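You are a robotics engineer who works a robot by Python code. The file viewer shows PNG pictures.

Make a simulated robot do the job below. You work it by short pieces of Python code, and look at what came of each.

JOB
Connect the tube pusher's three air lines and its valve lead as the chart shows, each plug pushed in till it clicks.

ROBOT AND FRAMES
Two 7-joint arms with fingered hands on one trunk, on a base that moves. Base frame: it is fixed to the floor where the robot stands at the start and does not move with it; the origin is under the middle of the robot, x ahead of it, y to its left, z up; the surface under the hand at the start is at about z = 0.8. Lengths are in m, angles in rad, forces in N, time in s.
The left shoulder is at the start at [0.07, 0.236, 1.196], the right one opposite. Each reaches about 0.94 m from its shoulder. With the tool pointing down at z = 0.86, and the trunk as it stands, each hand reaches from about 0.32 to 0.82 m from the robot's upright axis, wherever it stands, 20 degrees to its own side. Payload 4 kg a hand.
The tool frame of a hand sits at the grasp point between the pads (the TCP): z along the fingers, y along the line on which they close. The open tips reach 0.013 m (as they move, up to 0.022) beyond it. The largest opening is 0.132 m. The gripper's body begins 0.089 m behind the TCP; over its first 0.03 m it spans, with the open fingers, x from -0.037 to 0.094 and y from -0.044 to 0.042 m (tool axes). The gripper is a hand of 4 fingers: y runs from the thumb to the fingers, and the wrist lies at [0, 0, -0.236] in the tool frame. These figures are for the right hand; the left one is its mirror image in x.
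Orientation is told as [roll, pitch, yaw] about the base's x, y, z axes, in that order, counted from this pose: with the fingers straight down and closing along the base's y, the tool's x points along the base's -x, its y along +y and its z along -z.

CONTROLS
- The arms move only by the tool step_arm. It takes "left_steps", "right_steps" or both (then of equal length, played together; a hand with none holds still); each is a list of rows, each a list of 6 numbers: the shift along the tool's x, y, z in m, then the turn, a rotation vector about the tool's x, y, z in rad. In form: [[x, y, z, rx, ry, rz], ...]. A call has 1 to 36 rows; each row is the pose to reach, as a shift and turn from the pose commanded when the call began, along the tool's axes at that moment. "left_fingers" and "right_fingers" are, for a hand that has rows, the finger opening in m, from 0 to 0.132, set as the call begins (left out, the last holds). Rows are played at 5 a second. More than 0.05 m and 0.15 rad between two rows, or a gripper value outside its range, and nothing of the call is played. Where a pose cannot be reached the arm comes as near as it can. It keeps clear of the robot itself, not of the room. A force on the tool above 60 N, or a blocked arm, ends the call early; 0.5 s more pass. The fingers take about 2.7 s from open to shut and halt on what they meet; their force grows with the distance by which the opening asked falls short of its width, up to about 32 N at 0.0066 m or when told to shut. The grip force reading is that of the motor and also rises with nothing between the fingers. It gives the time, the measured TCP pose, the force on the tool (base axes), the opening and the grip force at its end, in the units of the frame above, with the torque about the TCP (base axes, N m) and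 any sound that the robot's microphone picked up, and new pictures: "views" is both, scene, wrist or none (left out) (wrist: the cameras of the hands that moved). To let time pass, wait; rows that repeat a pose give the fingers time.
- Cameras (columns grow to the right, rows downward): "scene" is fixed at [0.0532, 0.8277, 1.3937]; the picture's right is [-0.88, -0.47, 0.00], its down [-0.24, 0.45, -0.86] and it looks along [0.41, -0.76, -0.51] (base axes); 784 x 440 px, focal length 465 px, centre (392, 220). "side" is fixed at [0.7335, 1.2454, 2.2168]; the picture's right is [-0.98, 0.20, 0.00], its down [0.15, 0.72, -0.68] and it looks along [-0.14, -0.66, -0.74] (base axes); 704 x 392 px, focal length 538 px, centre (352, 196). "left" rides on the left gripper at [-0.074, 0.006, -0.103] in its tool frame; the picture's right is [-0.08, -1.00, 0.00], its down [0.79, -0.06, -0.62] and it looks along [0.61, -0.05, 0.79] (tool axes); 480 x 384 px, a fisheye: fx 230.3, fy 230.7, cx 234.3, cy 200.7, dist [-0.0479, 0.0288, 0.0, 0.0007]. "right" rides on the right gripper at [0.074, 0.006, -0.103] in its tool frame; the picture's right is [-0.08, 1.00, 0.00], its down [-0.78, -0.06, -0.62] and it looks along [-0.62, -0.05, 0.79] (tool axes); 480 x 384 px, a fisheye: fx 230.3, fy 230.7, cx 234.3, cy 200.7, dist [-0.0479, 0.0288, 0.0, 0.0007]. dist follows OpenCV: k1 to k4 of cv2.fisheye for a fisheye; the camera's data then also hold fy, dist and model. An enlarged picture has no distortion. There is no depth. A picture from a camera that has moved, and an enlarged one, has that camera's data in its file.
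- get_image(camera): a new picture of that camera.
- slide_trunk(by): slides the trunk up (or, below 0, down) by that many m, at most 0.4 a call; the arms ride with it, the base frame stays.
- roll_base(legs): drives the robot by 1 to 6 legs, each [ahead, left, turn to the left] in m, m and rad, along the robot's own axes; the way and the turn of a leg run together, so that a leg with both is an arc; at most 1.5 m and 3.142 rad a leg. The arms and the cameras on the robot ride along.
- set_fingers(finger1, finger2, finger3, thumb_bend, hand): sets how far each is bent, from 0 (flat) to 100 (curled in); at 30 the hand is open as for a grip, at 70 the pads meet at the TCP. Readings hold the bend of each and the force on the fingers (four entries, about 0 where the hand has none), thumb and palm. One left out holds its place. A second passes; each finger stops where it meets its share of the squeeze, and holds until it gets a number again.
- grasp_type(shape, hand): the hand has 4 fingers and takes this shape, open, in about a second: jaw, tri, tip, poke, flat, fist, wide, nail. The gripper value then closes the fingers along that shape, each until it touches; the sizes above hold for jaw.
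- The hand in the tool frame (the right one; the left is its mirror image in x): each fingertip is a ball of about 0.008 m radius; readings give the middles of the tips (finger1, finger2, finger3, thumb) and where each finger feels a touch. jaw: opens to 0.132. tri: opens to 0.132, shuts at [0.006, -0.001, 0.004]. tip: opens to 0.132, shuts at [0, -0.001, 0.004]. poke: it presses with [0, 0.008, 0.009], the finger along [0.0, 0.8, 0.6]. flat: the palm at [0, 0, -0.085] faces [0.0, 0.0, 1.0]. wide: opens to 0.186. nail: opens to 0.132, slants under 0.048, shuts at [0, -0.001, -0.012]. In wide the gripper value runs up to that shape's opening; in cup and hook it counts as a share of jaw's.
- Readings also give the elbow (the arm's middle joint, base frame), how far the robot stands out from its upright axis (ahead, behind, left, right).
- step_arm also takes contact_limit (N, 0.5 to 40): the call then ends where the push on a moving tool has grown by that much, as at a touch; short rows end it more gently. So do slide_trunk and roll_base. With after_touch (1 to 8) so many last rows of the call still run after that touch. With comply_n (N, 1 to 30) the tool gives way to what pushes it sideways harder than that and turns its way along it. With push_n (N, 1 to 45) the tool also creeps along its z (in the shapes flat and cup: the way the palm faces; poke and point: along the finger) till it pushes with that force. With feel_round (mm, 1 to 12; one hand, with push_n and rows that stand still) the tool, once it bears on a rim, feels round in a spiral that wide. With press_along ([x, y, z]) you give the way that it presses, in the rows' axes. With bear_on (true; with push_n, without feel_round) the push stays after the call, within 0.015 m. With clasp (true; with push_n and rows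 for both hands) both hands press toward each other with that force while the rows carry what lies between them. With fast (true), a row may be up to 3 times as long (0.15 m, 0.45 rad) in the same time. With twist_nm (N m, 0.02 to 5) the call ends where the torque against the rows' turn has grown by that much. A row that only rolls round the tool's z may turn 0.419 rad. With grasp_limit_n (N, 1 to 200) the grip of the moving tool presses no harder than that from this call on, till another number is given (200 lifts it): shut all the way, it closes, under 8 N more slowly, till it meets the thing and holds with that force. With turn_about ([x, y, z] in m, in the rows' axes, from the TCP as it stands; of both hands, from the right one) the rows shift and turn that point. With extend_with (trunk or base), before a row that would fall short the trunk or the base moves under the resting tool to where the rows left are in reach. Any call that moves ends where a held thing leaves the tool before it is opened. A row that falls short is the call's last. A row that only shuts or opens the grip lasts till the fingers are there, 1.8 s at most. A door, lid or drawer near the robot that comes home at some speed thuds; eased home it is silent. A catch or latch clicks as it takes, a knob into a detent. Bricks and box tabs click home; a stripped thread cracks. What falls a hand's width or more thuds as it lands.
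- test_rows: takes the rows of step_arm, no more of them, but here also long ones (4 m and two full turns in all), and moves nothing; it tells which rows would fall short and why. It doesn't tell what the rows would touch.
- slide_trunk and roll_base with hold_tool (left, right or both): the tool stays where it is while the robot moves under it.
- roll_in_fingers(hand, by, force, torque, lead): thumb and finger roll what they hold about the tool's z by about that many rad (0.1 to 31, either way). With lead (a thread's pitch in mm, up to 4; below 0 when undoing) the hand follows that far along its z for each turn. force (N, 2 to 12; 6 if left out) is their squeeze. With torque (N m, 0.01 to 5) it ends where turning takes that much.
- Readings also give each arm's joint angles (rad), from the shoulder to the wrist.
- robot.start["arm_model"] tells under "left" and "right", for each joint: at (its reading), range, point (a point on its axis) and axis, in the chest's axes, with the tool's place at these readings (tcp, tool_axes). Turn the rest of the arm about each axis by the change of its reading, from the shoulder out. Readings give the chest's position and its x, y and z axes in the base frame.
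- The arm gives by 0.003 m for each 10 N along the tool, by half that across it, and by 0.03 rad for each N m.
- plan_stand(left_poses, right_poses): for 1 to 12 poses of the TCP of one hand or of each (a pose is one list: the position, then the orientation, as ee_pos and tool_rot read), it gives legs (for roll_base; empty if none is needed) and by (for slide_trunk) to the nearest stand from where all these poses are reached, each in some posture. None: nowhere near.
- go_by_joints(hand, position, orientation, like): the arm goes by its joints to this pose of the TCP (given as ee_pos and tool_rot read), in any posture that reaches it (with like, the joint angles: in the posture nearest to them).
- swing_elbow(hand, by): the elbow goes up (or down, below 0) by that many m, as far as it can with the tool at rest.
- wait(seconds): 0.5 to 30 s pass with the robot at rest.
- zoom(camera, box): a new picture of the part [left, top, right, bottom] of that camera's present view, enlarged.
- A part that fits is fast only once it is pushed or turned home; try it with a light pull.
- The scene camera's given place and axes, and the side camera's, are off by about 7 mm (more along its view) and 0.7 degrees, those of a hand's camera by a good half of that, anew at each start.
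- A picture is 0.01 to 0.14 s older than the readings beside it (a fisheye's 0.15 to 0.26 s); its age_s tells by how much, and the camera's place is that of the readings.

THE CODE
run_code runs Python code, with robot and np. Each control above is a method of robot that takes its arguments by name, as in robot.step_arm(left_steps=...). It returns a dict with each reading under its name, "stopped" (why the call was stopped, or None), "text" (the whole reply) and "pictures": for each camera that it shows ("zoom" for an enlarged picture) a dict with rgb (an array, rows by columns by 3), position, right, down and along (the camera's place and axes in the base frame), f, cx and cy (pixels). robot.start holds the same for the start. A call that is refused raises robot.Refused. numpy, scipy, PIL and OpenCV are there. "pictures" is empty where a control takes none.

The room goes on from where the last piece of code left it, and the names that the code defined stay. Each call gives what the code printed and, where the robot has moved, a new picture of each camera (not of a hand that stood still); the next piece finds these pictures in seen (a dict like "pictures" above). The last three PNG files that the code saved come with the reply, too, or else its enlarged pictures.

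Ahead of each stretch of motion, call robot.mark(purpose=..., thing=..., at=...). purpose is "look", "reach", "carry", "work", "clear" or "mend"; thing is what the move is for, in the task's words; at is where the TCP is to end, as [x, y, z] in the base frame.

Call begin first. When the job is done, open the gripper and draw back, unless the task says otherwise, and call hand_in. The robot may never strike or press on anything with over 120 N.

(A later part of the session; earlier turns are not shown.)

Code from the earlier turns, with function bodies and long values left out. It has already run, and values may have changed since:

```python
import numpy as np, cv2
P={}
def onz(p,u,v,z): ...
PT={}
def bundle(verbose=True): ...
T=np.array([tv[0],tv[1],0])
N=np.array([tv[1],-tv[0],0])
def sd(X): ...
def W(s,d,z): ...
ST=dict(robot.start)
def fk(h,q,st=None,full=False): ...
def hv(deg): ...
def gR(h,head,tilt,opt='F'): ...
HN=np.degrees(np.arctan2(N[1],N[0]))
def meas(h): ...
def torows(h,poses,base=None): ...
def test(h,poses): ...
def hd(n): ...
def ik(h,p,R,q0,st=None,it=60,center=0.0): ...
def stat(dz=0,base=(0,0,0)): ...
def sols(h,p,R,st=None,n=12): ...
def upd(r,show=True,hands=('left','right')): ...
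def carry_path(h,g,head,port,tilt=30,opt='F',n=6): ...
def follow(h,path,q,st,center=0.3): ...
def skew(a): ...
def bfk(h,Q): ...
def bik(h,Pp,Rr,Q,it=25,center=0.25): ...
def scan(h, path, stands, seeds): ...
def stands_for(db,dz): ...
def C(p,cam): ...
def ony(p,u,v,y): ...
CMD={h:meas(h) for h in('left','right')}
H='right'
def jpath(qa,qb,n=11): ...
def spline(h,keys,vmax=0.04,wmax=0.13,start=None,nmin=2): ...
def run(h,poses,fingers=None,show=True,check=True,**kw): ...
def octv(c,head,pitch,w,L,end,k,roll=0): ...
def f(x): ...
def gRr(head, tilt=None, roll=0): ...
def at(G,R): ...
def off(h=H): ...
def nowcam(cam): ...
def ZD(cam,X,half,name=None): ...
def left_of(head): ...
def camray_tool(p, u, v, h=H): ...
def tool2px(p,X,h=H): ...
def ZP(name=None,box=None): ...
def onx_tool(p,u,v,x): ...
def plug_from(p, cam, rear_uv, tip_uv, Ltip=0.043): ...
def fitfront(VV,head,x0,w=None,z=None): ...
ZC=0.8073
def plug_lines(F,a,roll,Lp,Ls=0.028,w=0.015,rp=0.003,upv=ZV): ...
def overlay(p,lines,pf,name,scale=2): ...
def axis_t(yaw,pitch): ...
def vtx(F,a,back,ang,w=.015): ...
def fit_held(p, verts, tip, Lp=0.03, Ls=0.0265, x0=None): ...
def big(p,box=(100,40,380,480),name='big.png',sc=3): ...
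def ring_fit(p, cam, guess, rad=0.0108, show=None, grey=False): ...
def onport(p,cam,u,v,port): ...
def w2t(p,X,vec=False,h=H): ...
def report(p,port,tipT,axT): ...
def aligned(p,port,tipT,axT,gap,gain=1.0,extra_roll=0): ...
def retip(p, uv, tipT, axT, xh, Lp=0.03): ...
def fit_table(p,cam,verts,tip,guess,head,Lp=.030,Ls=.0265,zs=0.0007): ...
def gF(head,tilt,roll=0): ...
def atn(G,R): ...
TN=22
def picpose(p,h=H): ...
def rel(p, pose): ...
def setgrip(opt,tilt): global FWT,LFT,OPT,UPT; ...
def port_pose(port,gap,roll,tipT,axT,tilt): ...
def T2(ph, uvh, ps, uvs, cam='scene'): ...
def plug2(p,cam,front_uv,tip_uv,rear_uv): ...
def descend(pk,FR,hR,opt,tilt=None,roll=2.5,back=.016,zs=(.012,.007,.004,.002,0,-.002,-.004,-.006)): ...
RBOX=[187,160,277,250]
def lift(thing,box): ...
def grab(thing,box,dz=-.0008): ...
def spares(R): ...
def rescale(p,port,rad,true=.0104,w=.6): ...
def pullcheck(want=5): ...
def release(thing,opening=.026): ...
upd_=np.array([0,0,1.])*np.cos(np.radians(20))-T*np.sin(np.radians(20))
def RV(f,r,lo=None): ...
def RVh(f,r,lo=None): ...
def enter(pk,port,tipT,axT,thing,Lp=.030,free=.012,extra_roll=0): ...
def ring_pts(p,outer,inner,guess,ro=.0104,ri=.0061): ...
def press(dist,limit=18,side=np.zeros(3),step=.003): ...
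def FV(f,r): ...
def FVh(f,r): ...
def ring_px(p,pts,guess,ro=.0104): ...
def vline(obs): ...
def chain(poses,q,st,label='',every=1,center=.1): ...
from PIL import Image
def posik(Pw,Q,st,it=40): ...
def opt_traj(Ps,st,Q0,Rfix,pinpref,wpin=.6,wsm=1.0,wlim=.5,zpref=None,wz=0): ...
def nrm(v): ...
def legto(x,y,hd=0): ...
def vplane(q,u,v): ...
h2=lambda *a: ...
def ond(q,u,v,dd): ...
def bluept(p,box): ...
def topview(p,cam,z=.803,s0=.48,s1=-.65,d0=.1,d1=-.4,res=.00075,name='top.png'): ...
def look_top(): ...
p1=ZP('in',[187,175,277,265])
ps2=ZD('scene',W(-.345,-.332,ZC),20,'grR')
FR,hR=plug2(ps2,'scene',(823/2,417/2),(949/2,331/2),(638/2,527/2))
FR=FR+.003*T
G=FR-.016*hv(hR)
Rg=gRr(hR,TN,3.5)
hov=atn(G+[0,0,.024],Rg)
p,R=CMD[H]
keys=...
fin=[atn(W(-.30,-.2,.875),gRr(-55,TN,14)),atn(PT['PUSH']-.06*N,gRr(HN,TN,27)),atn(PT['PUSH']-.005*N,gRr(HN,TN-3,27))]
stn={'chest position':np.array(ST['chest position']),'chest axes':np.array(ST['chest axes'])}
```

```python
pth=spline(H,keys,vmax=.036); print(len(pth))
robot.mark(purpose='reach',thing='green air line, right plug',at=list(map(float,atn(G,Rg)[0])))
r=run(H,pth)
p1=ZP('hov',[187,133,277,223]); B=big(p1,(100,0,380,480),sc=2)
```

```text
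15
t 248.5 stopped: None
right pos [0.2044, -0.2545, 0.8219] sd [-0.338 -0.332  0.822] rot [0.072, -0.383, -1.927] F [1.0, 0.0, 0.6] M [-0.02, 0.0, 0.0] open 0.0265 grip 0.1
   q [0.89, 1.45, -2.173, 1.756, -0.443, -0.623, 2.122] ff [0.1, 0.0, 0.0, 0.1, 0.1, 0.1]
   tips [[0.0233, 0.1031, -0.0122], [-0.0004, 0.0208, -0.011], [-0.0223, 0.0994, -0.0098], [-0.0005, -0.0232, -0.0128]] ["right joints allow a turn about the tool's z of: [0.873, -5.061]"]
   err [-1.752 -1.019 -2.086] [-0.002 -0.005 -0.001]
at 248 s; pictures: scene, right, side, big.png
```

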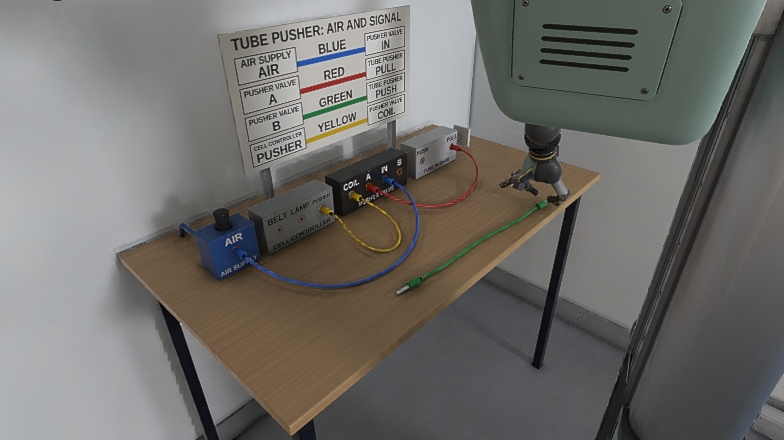

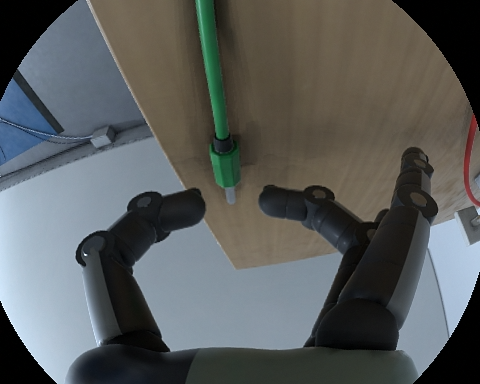

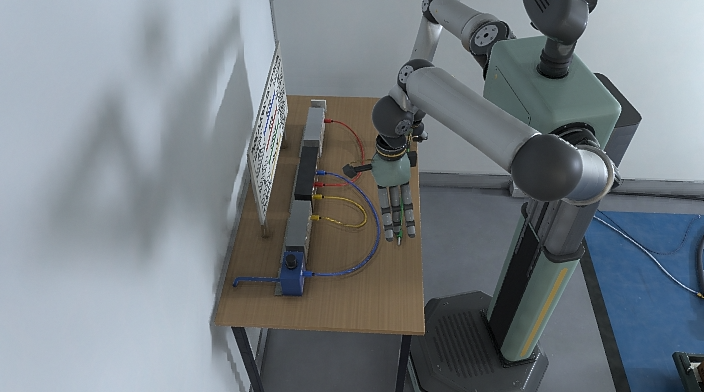

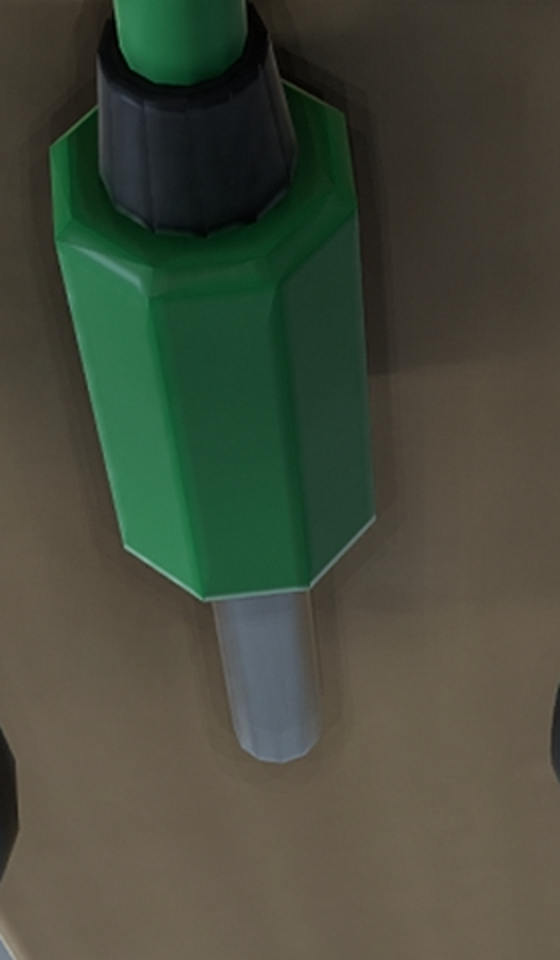

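```python
FR,hR=fit_table(P['hov'],'right',RV([(124,546),(204,600),(309,588),(375,517)],[(55,243),(148,298),(274,289),(357,210)],[(50,149),(345,113)]),None,FR,hR)
r=descend('hov',FR,hR,'R',roll=3.5)
```

```text
front [ 0.201 -0.262  0.808] [-0.347 -0.333  0.808] head -109.3 roll -0.3 res [ 0.  -0.3 -0.6 -0.4  0.  -0.2  0.6  0.3 -0.3 -0.5 -0.1  1.3  0.7 -1.3 -0.2 -0.9  0.   0.1 -0.3  1.7  1.  -0.1]
shift mm [  0.997   2.818 -21.999]
t 250.7 stopped: stopped in row 8 (right hand): the force on the tool changed by as much as was asked; the commanded pose now lies on the row's line, as far along as the tool got
right pos [0.2061, -0.2496, 0.8007] sd [-0.333 -0.331  0.801] rot [0.067, -0.385, -1.933] F [-0.6, 1.0, 1.0] M [0.02, 0.04, -0.01] open 0.027 grip 0.1
   q [0.845, 1.372, -2.173, 1.684, -0.421, -0.602, 2.166] ff [0.1, 0.0, 0.1, 0.0, 1.7, 0.1]
   tips [[0.0233, 0.1031, -0.0122], [-0.0004, 0.0208, -0.011], [-0.0223, 0.0994, -0.0098], [0.0002, -0.0216, -0.0118]] ["right joints allow a turn about the tool's z of: [0.873, -5.236]", "stopped in row 8 (right hand): the force on the tool changed by as much as was asked; the commanded pose now lies on the row's line, as far along as the tool got"]
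   err [-1.05   1.063  4.713] [-0.006 -0.006 -0.001]
touch [None, None, None, [0.0057, -0.0237, -0.0046]]
tip z [np.float64(0.8096), np.float64(0.8123), np.float64(0.8243), np.float64(0.8102)]
at 251 s; pictures: scene, right, side
```

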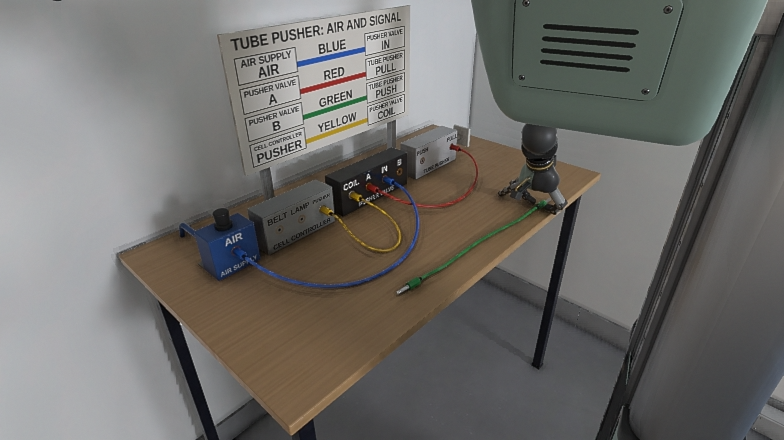

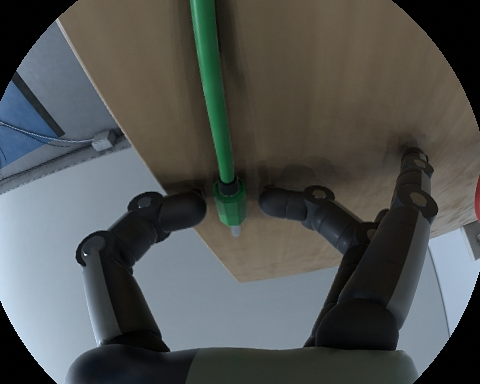

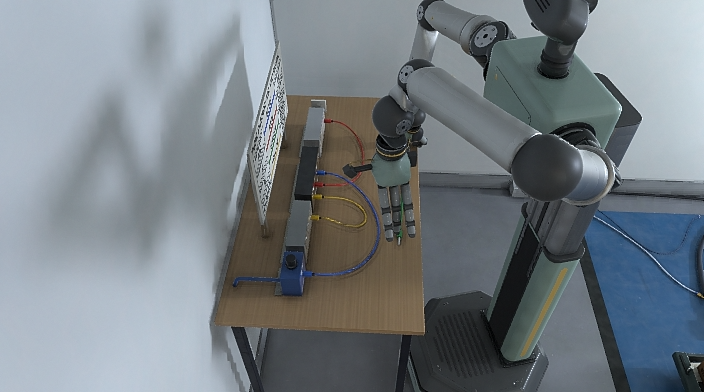

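```python
DEST=PT['PUSH']-.02*N
p1=grab('green air line, right plug to PUSH',RBOX,dz=-.001); B=big(p1,(100,0,380,480),sc=2)
```

```text
t 252.0 stopped: None
right pos [0.2073, -0.2521, 0.7997] sd [-0.335 -0.33   0.8  ] rot [0.068, -0.384, -1.934] F [0.6, -0.8, 1.7] M [-0.01, -0.14, 0.03] open 0.0123 grip 6.1
   q [0.845, 1.37, -2.173, 1.682, -0.419, -0.604, 2.166] ff [1.7, 3.9, 0.0, 0.0, 4.1, 0.0]
   tips [[0.0225, 0.1, -0.0092], [-0.0003, 0.012, -0.0111], [-0.0228, 0.0965, -0.007], [0.0004, -0.0168, -0.0131]] ["right joints allow a turn about the tool's z of: [0.873, -5.236]"]
   err [ 1.2 -2.5  0. ] [ 0.001 -0.001 -0.001]
touch [[0.0252, 0.1006, -0.004], [-0.0005, 0.0065, -0.0122], None, [-0.0002, -0.0097, -0.0135]]
t 253.0 stopped: None
right pos [0.2076, -0.2501, 0.8205] sd [-0.333 -0.33   0.821] rot [0.068, -0.384, -1.934] F [-0.3, 0.8, -0.1] M [-0.01, 0.0, 0.0] open 0.0089 grip 14.8
   q [0.871, 1.433, -2.15, 1.749, -0.461, -0.623, 2.145] ff [0.1, 13.0, 0.0, 0.0, 13.0, 0.0]
   tips [[0.0225, 0.084, 0.0001], [-0.0002, 0.0103, -0.0108], [-0.0226, 0.0809, 0.0038], [0.0003, -0.0165, -0.0128]] ["right joints allow a turn about the tool's z of: [0.873, -5.236]"]
   err [ 1.5 -0.5  0.8] [ 0.001 -0.001 -0.001]
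t 253.9 stopped: None
right pos [0.2081, -0.25, 0.8205] sd [-0.333 -0.329  0.821] rot [0.065, -0.384, -1.934] F [-0.8, 0.9, -0.8] M [-0.01, -0.02, -0.04] open 0.0965 grip 12.6
   q [0.871, 1.433, -2.149, 1.749, -0.463, -0.623, 2.147] ff [0.1, 12.8, 0.1, 0.0, 13.0, 0.1]
[[0.0236, 0.0922, -0.0037], [-0.0002, 0.0103, -0.0108], [-0.0228, 0.1034, -0.0132], [0.0003, -0.0165, -0.0128]] [11.0, 73.0, 0.0, 55.0] [None, [-0.001, 0.0051, -0.0118], None, [-0.0009, -0.009, -0.0115]]
at 254 s; pictures: scene, right, side, big.png
```

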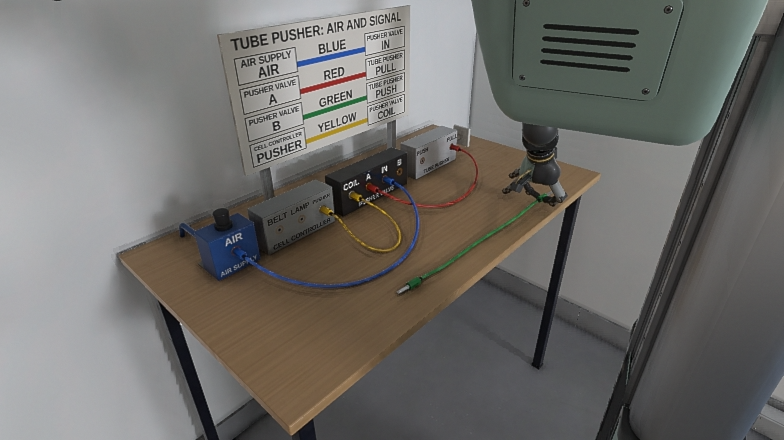

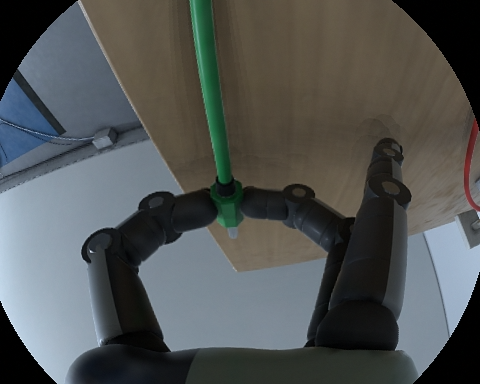

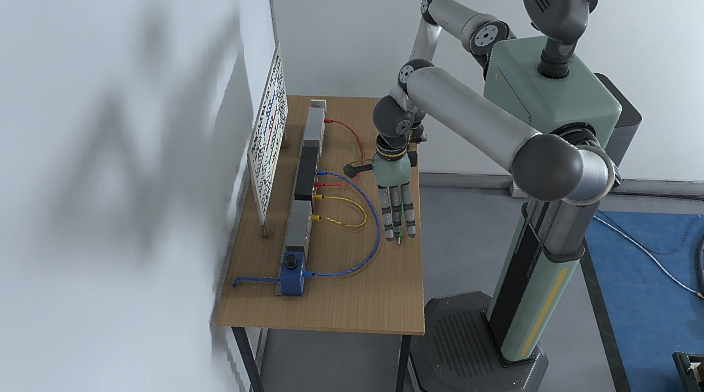

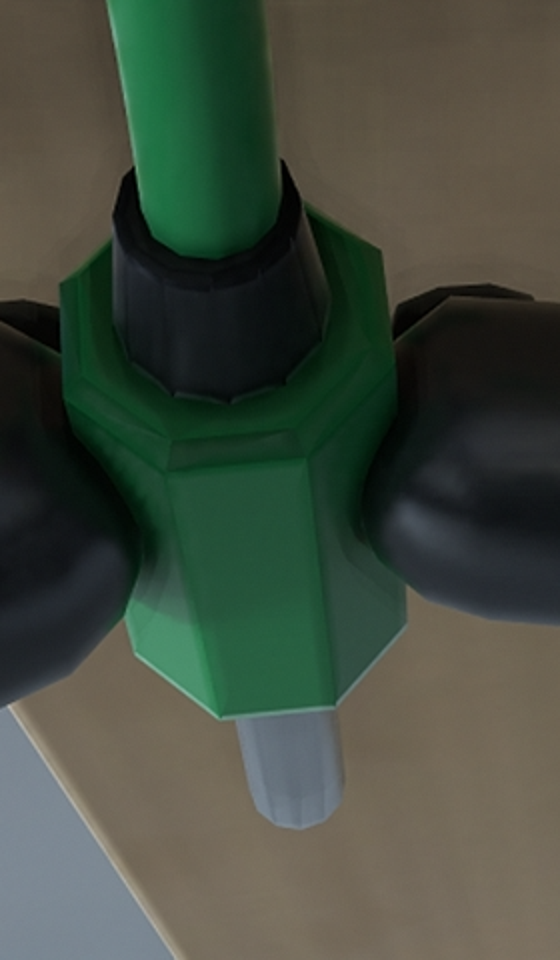

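```python
xh,tipT,axT=fit_held(p1,RVh([(135,654),(221,718),(336,706),(407,625)],[(66,400),(167,472),(307,458),(396,366)],[(60,285),(383,250)]),B(298,789),Lp=.030)
pre=port_pose(PT['PUSH'],.02,27,tipT,axT,TN); spares(pre[1])
keys=[atn(W(-.325,-.255,.866),gRr(-78,TN,13)),atn(W(-.292,-.15,.87),gRr(-36,TN,23)),(pre[0]-.018*N+[0,0,.003],pre[1]),pre]
pth=spline(H,keys,vmax=.026,wmax=.11); pth=pth[:-1]+[(pre[0]-.002*N,pre[1]),pre]; print(len(pth))
robot.mark(purpose='carry',thing='green air line, right plug to PUSH',at=list(map(float,pre[0])))
r=run(H,pth); print(r.get('right_touch'))
p1=ZP('pre',[187,175,277,265]); B=big(p1,(100,0,380,480),sc=2)
port,rad,uv=ring_fit(p1,'right',PT['PUSH'],rad=.0104,show='ring.png')
```

```text
front [-0.015 -0.003 -0.004] rel pinch fwd/left/up mm [17.  -1.2 -2. ] yaw,pitch,roll [-0.8  0.7  3.5] res [-0.1 -0.5 -0.3  0.2 -0.2  0.2  0.6 -0.2 -0.5 -0.6  0.3  0.4  0.4  0.1  0.2 -0.9  0.1  0.3 -0.5  0.9  0.1  0.1]
spares rel plug front fwd/left/up [array([-37.3,  90.5,  30.3]), array([ 2.4, 89.3, 58.5])]
18
t 258.0 stopped: None
right pos [0.4855, -0.2499, 0.8408] sd [-0.262 -0.061  0.841] rot [0.497, -0.333, -0.418] F [-0.2, 0.6, -0.1] M [0.0, -0.01, 0.01] open 0.0997 grip 12.6
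   q [0.86, 1.234, -2.04, 1.014, 0.157, 0.557, 0.614] ff [0.0, 12.4, 0.0, 0.0, 12.4, 0.1]
   tips [[0.0229, 0.096, -0.0071], [-0.0002, 0.0103, -0.0108], [-0.0228, 0.1034, -0.0132], [0.0003, -0.0165, -0.0128]] ["right joints allow a turn about the tool's z of: [6.283, -3.84]"]
   err [-0.234  0.608 -3.098] [-0.003  0.004  0.003]
[None, [0.0003, 0.0056, -0.0106], None, [0.0002, -0.0088, -0.0113]]
ring [-0.269  0.002  0.851] rad 0.01026 n 78 inl 78 px [259.8 374.2]
at 258 s; pictures: scene, right, side, big.png, ring.png
```

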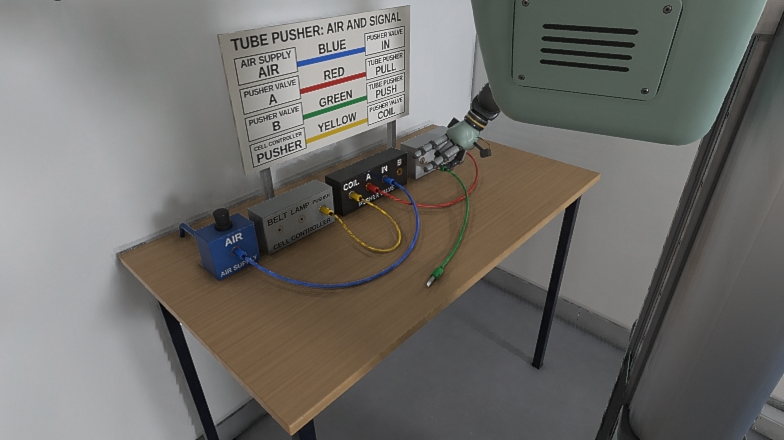

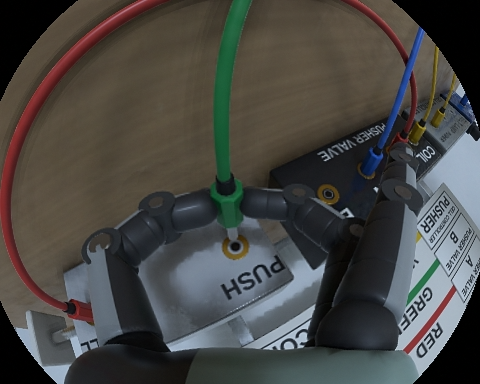

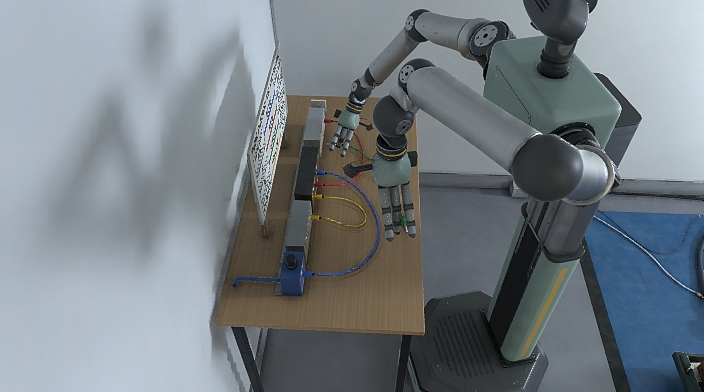

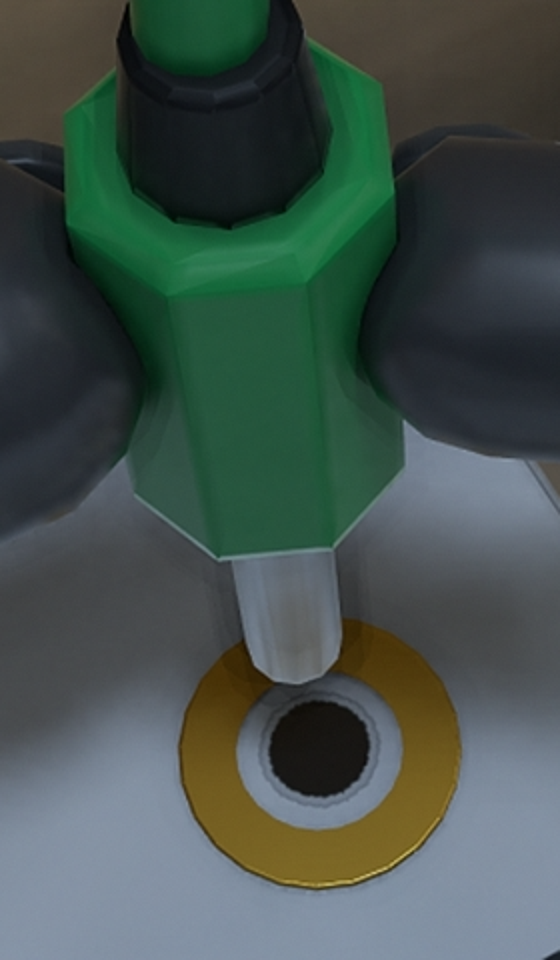

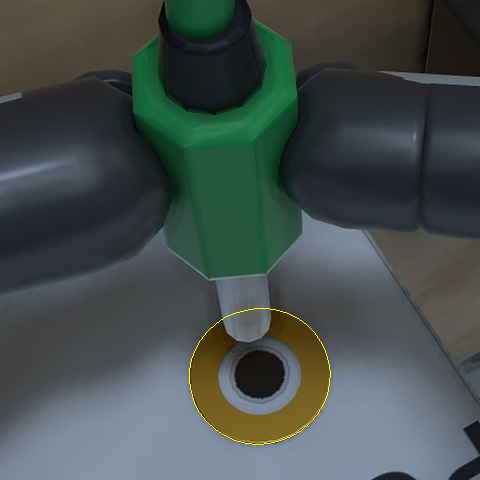

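```python
xh,tipT,axT=fit_held(p1,RVh([(135,493),(219,560),(332,549),(405,466)],[(68,227),(168,296),(305,284),(395,193)],[(64,115),(384,83)]),B(294,644),Lp=.030)
port=rescale(p1,port,rad)+.0004*np.array(p1['right'])
r=enter('pre',port,tipT,axT,'green air line, plug into PUSH',Lp=.030,free=.012)
p1=ZP('in',[187,175,277,265]); B=big(p1,(100,0,380,480),sc=2)
```

```text
front [-0.015 -0.003 -0.005] rel pinch fwd/left/up mm [16.7 -1.3 -1.3] yaw,pitch,roll [-1.1  2.7  3.2] res [-0.7  0.5 -0.5 -0.8  0.4 -0.8  0.3  0.8 -0.5 -1.1 -0.   0.5  1.1 -0.2  0.4  0.1 -0.2  0.2 -0.9  0.8  0.5 -0. ]
tip rel port  s -0.9  d -19.4  z -0.5 mm;  axis yaw -1.0 pitch 1.7 deg
spares rel plug front fwd/left/up [array([-38.2,  92. ,  35.7]), array([ 2.8, 89.7, 57.9])]
t 260.3 stopped: None
right pos [0.5146, -0.2583, 0.8429] sd [-0.262 -0.031  0.843] rot [0.5, -0.306, -0.406] F [-1.1, 1.7, 0.3] M [0.01, -0.06, -0.01] open 0.0996 grip 13.1
   q [0.878, 1.148, -2.025, 0.855, 0.101, 0.661, 0.634] ff [0.0, 12.7, 0.0, 0.1, 12.5, 0.0]
   tips [[0.0229, 0.096, -0.0071], [-0.0002, 0.0103, -0.0108], [-0.0228, 0.1034, -0.0132], [0.0003, -0.0165, -0.0128]] ["right joints allow a turn about the tool's z of: [3.665, -4.014]"]
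   err [-1.207  0.079 -2.701] [ 0.003 -0.001 -0.002]
F.N -1.5 depth by reading 0.0108
at 260 s; pictures: scene, right, side, big.png
```

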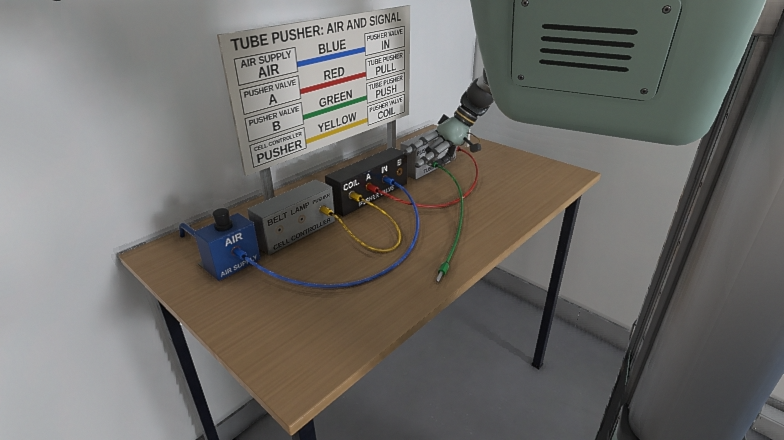

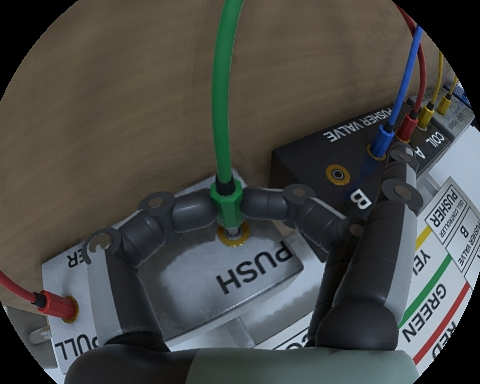

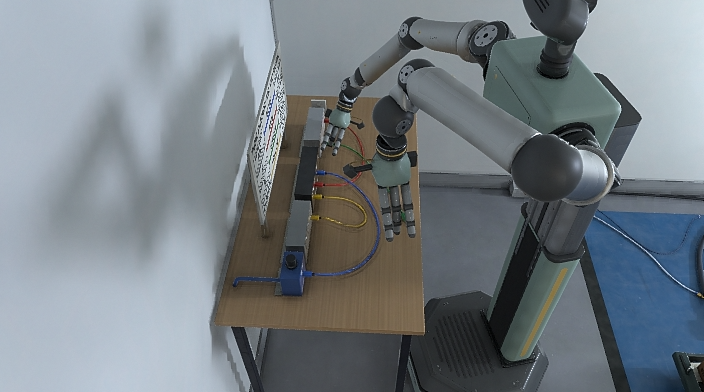

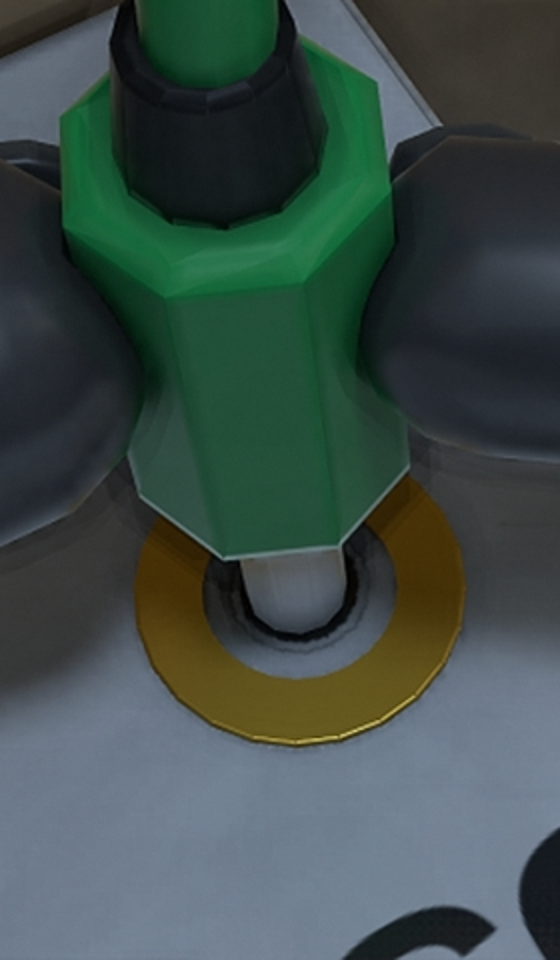

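```python
r=press(.029,side=.0005*T)
p1=ZP('in',[187,175,277,265]); B=big(p1,(100,0,380,480),sc=2)
```

```text
t 262.6 stopped: None
right pos [0.5357, -0.2646, 0.8427] sd [-0.263 -0.009  0.843] rot [0.498, -0.3, -0.404] F [-16.0, 5.4, 0.4] M [-0.08, -0.12, -0.09] open 0.0997 grip 14.5
   q [0.859, 1.061, -1.997, 0.696, 0.077, 0.744, 0.656] ff [0.0, 15.2, 0.2, 0.0, 13.2, 0.1]
   tips [[0.0229, 0.096, -0.0071], [-0.0002, 0.0103, -0.0108], [-0.0228, 0.1034, -0.0132], [0.0003, -0.0165, -0.0128]] ["right joints allow a turn about the tool's z of: [3.142, -4.363]", 'heard: snap']
   err [-8.267  0.727 -2.901] [ 0.003  0.005 -0.001]
F.N -16.8 went 0.0220 heard snap
at 263 s; pictures: scene, right, side, big.png
```

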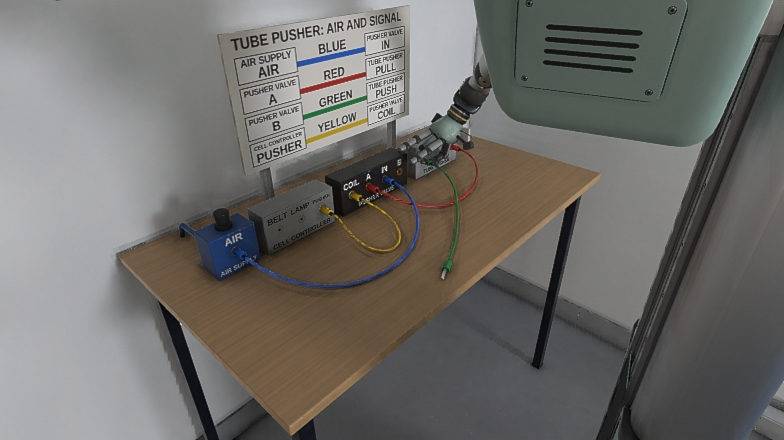

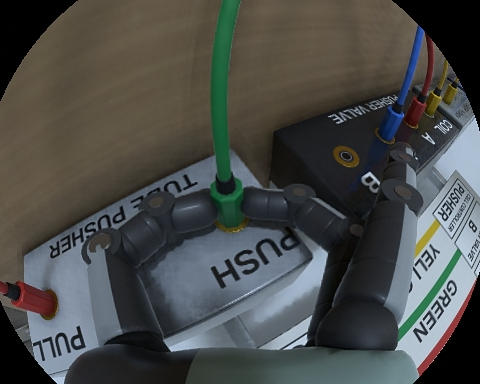

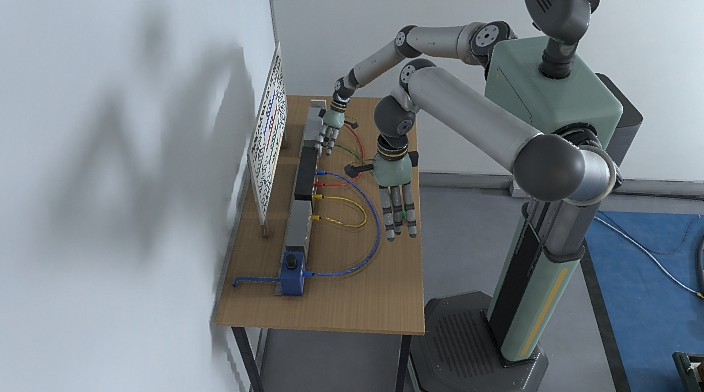

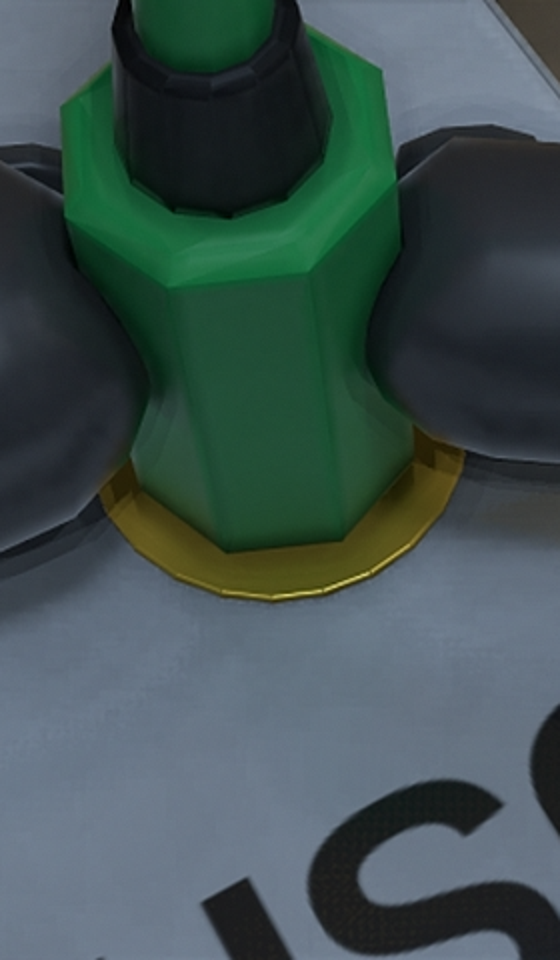

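```python
r=pullcheck(5)
p1=ZP('in',[187,175,277,265]); B=big(p1,(100,0,380,480),sc=2)
r=release('green air line, plug in PUSH',.026)
ps=look_top()
X=onz(C(nowcam('scene'),'scene'),447,267,ZC)
ps2=ZD('scene',X,22,'grL'); Image.fromarray(ps2['rgb']).resize((1568,880),Image.LANCZOS).save('scene.png')
```

```text
pull: F.N 5.5 tool moved -0.0017 None None
released 0.0273 [0.1, 0.1, 0.0, 0.0, 0.0, 0.0] [0.4, 0.4, 0.0] None
grL f 4647.2 expected at [392. 220.]
at 265 s; pictures: scene, right, side, big.png, top.png, scene.png
```

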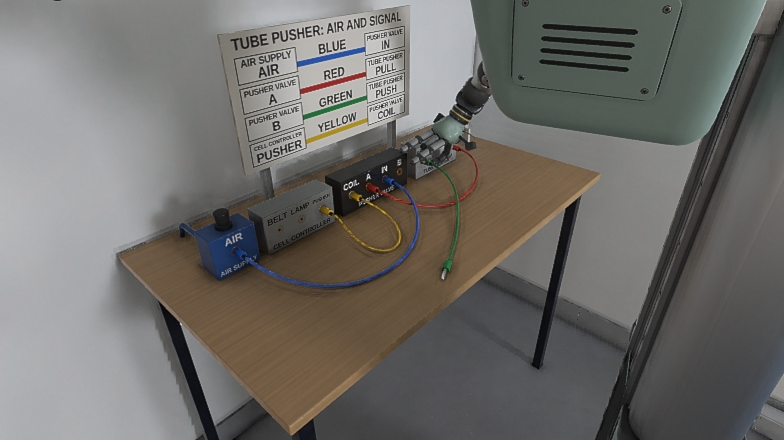

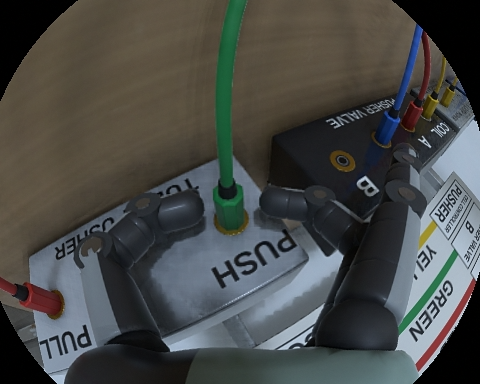

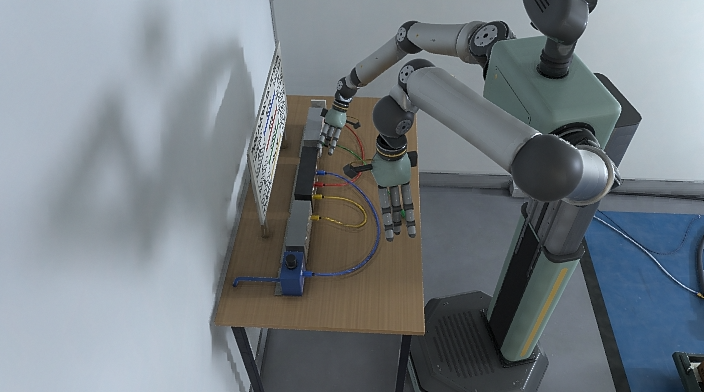

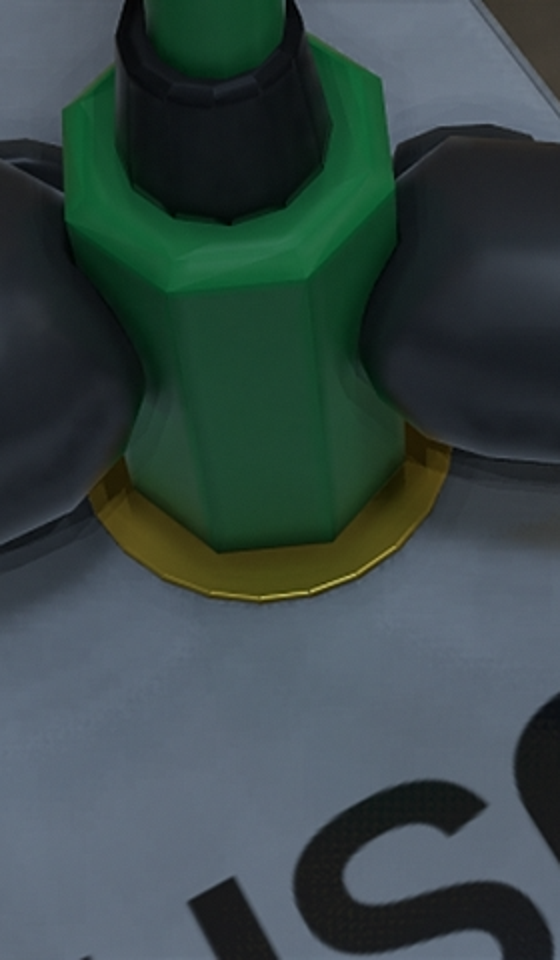

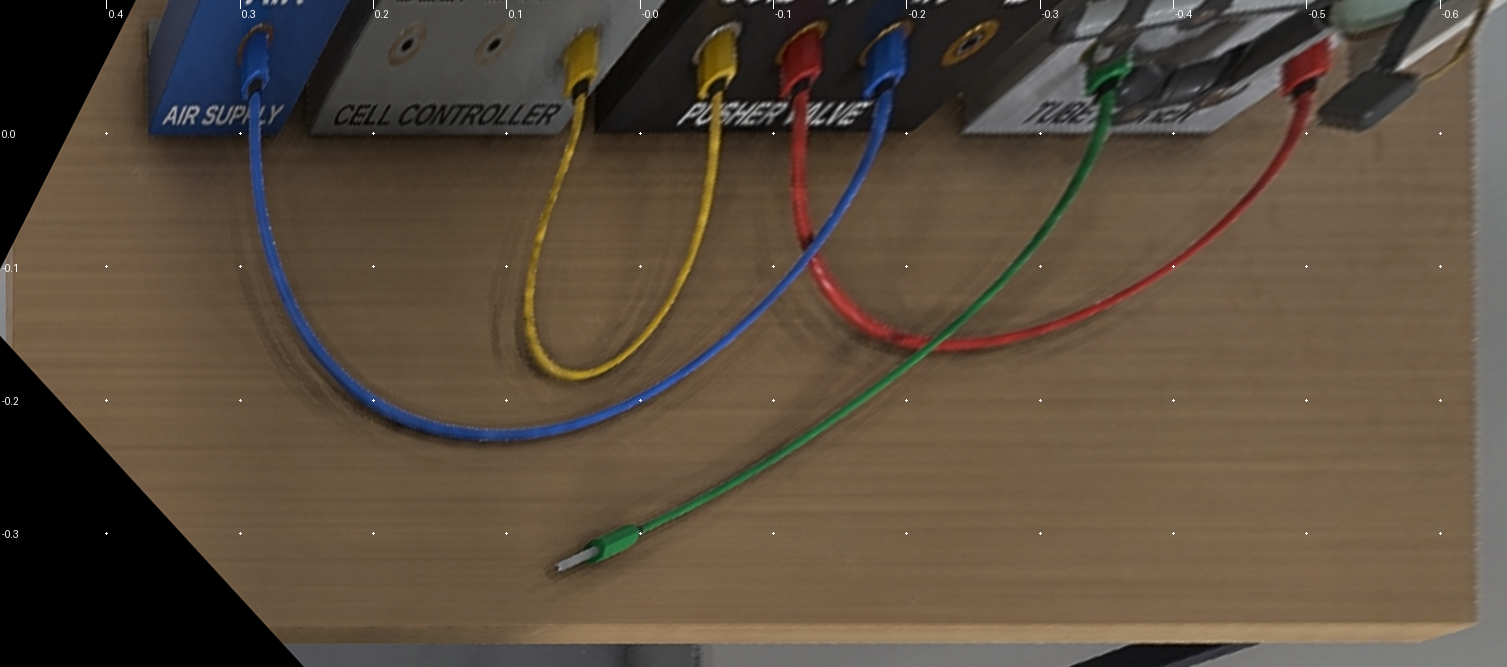

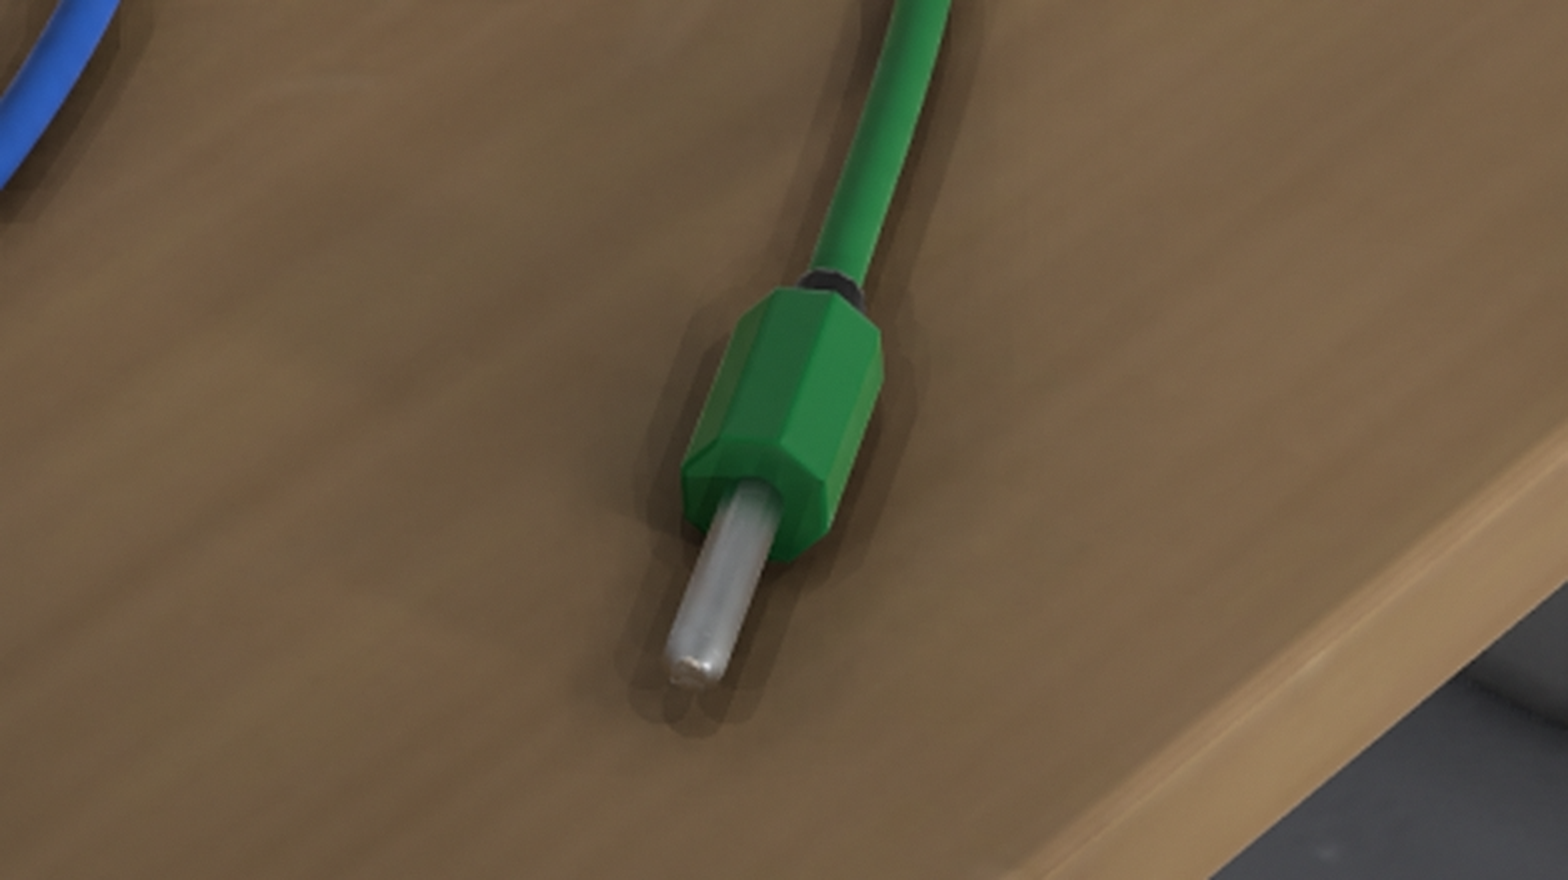

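```python
FR,hR=plug2(ps2,'scene',(755/2,502/2),(692/2,672/2),(830/2,297/2)); FR=FR+.002*T+.002*N
G=FR-.016*hv(hR); G[2]=.811; Rg=gRr(hR,TN,3.5); hov=atn(G+[0,0,.024],Rg)
p,R=CMD[H]
keys=[(p+.028*upd_-.010*N,R),atn(W(-.24,-.11,.925),gRr(5,20,17)),atn(W(-.06,-.26,.91),gRr(72,21,7)),atn(G-.005*hv(hR)+[0,0,.05],Rg),hov]
fin=[atn(W(-.06,-.24,.875),gRr(60,TN,12)),atn(W(-.14,-.16,.878),gRr(15,TN,22)),atn(PT['B']-.06*N,gRr(HN,TN,27)),atn(PT['B']-.005*N,gRr(HN,TN-3,27))]
t=test(H,keys+[atn(G,Rg)]+fin)
assert 'every row is in reach' in t['text']
pth=spline(H,keys,vmax=.038); print(len(pth))
robot.mark(purpose='reach',thing='green air line, left plug',at=list(map(float,atn(G,Rg)[0])))
r=run(H,pth)
p1=ZP('hov',[187,133,277,223]); B=big(p1,(100,0,380,480),sc=2)
```

```text
front [ 0.04  -0.317  0.807] head 100.0 pin 0.0289 back 0.0368
right every row is in reach
right fingertips at the last pose, as now bent (base frame): [[0.568, -0.082, 0.888], [0.569, -0.159, 0.859], [0.608, -0.098, 0.904], [0.559, -0.197, 0.84]]
18
t 269.1 stopped: None
right pos [0.3166, 0.0967, 0.823] sd [ 0.03  -0.313  0.823] rot [0.071, -0.385, 1.719] F [0.0, -0.2, -0.8] M [-0.06, 0.02, 0.04] open 0.0277 grip 0.1
   q [1.061, 1.058, -2.145, 1.854, -0.492, -0.105, -1.147] ff [0.1, 0.0, 0.1, 0.0, 0.1, 0.0]
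   tips [[0.0229, 0.1021, -0.0115], [0.0002, 0.0213, -0.0114], [-0.0229, 0.1026, -0.0121], [-0.0007, -0.023, -0.0126]] ["right joints allow a turn about the tool's z of: [4.363, -1.92]"]
   err [-1.311 -0.337 -0.986] [ 0.001  0.005 -0.   ]
at 269 s; pictures: scene, right, side, big.png
```

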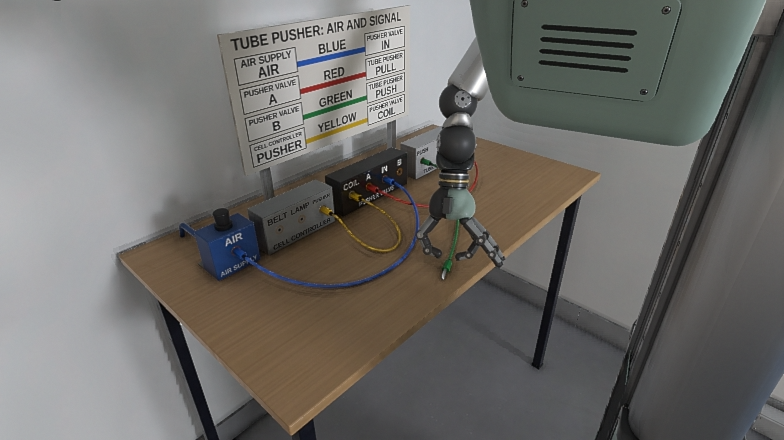

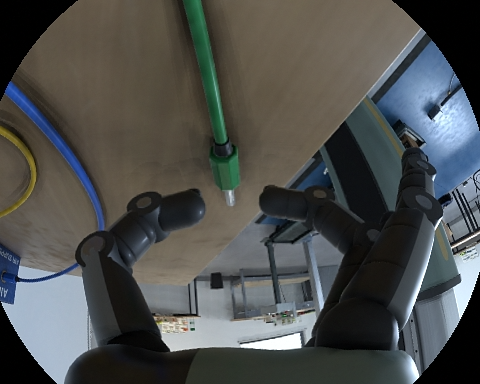

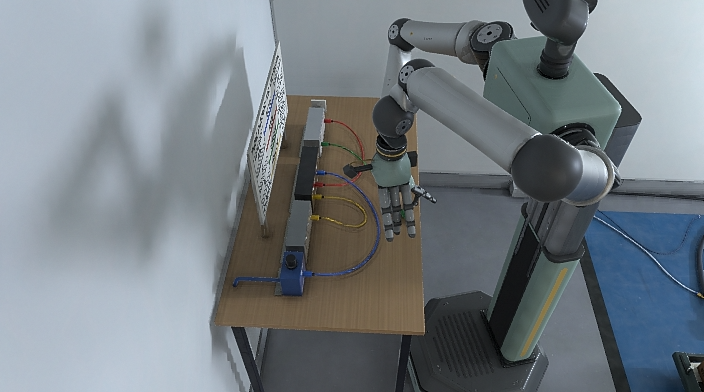

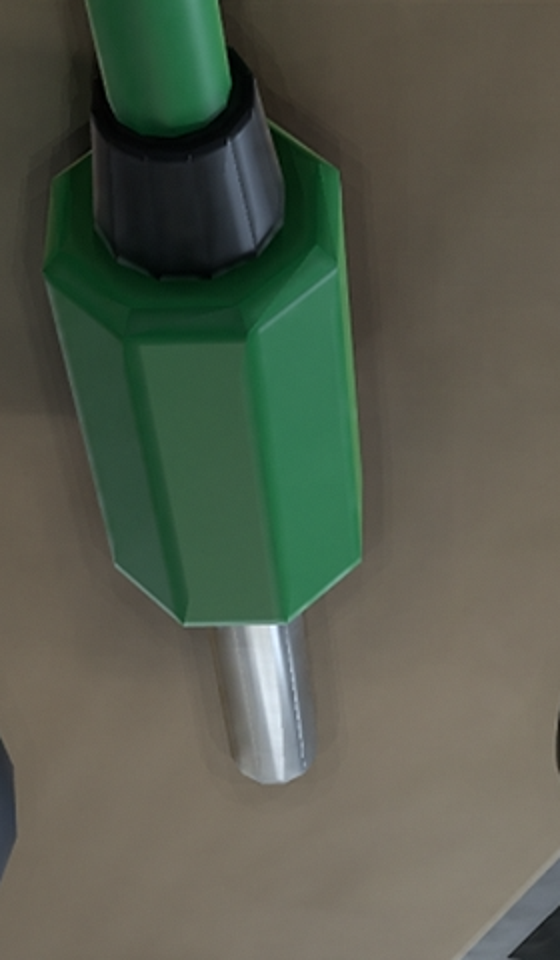

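```python
FR,hR=fit_table(P['hov'],'right',RV([(116,564),(185,626),(288,622),(361,561)],[(44,272),(127,341),(252,341),(342,272)],[(52,178),(340,172)]),None,FR,hR)
r=descend('hov',FR,hR,'R',roll=2.5)
```

```text
front [0.318 0.11  0.808] [ 0.043 -0.315  0.808] head 99.7 roll -6.7 res [-0.6  0.5 -0.8 -0.3 -0.2  1.   0.7  0.1  0.6  0.9 -0.6 -0.5 -0.9 -1.9 -0.8 -2.6  1.3  1.9  1.2  1.1  0.7 -1.2]
shift mm [  0.783   0.401 -22.082]
t 271.5 stopped: stopped in row 8 (right hand): the force on the tool changed by as much as was asked; the commanded pose now lies on the row's line, as far along as the tool got
right pos [0.3187, 0.0978, 0.7999] sd [ 0.032 -0.312  0.8  ] rot [0.041, -0.381, 1.724] F [0.6, 0.0, 1.0] M [0.0, 0.01, -0.01] open 0.0272 grip 0.0
   q [1.0, 1.023, -2.142, 1.791, -0.419, -0.112, -1.178] ff [0.1, 0.0, 0.0, 0.0, 1.6, 0.0]
   tips [[0.0229, 0.1021, -0.0115], [0.0002, 0.0213, -0.0114], [-0.0229, 0.1026, -0.0121], [-0.0002, -0.0218, -0.0132]] ["right joints allow a turn about the tool's z of: [4.363, -1.92]", "stopped in row 8 (right hand): the force on the tool changed by as much as was asked; the commanded pose now lies on the row's line, as far along as the tool got"]
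   err [0.006 0.362 3.996] [-0.    -0.     0.001]
touch [None, None, None, [0.0053, -0.0202, -0.0048]]
tip z [np.float64(0.8059), np.float64(0.8112), np.float64(0.8235), np.float64(0.8114)]
at 271 s; pictures: scene, right, side
```

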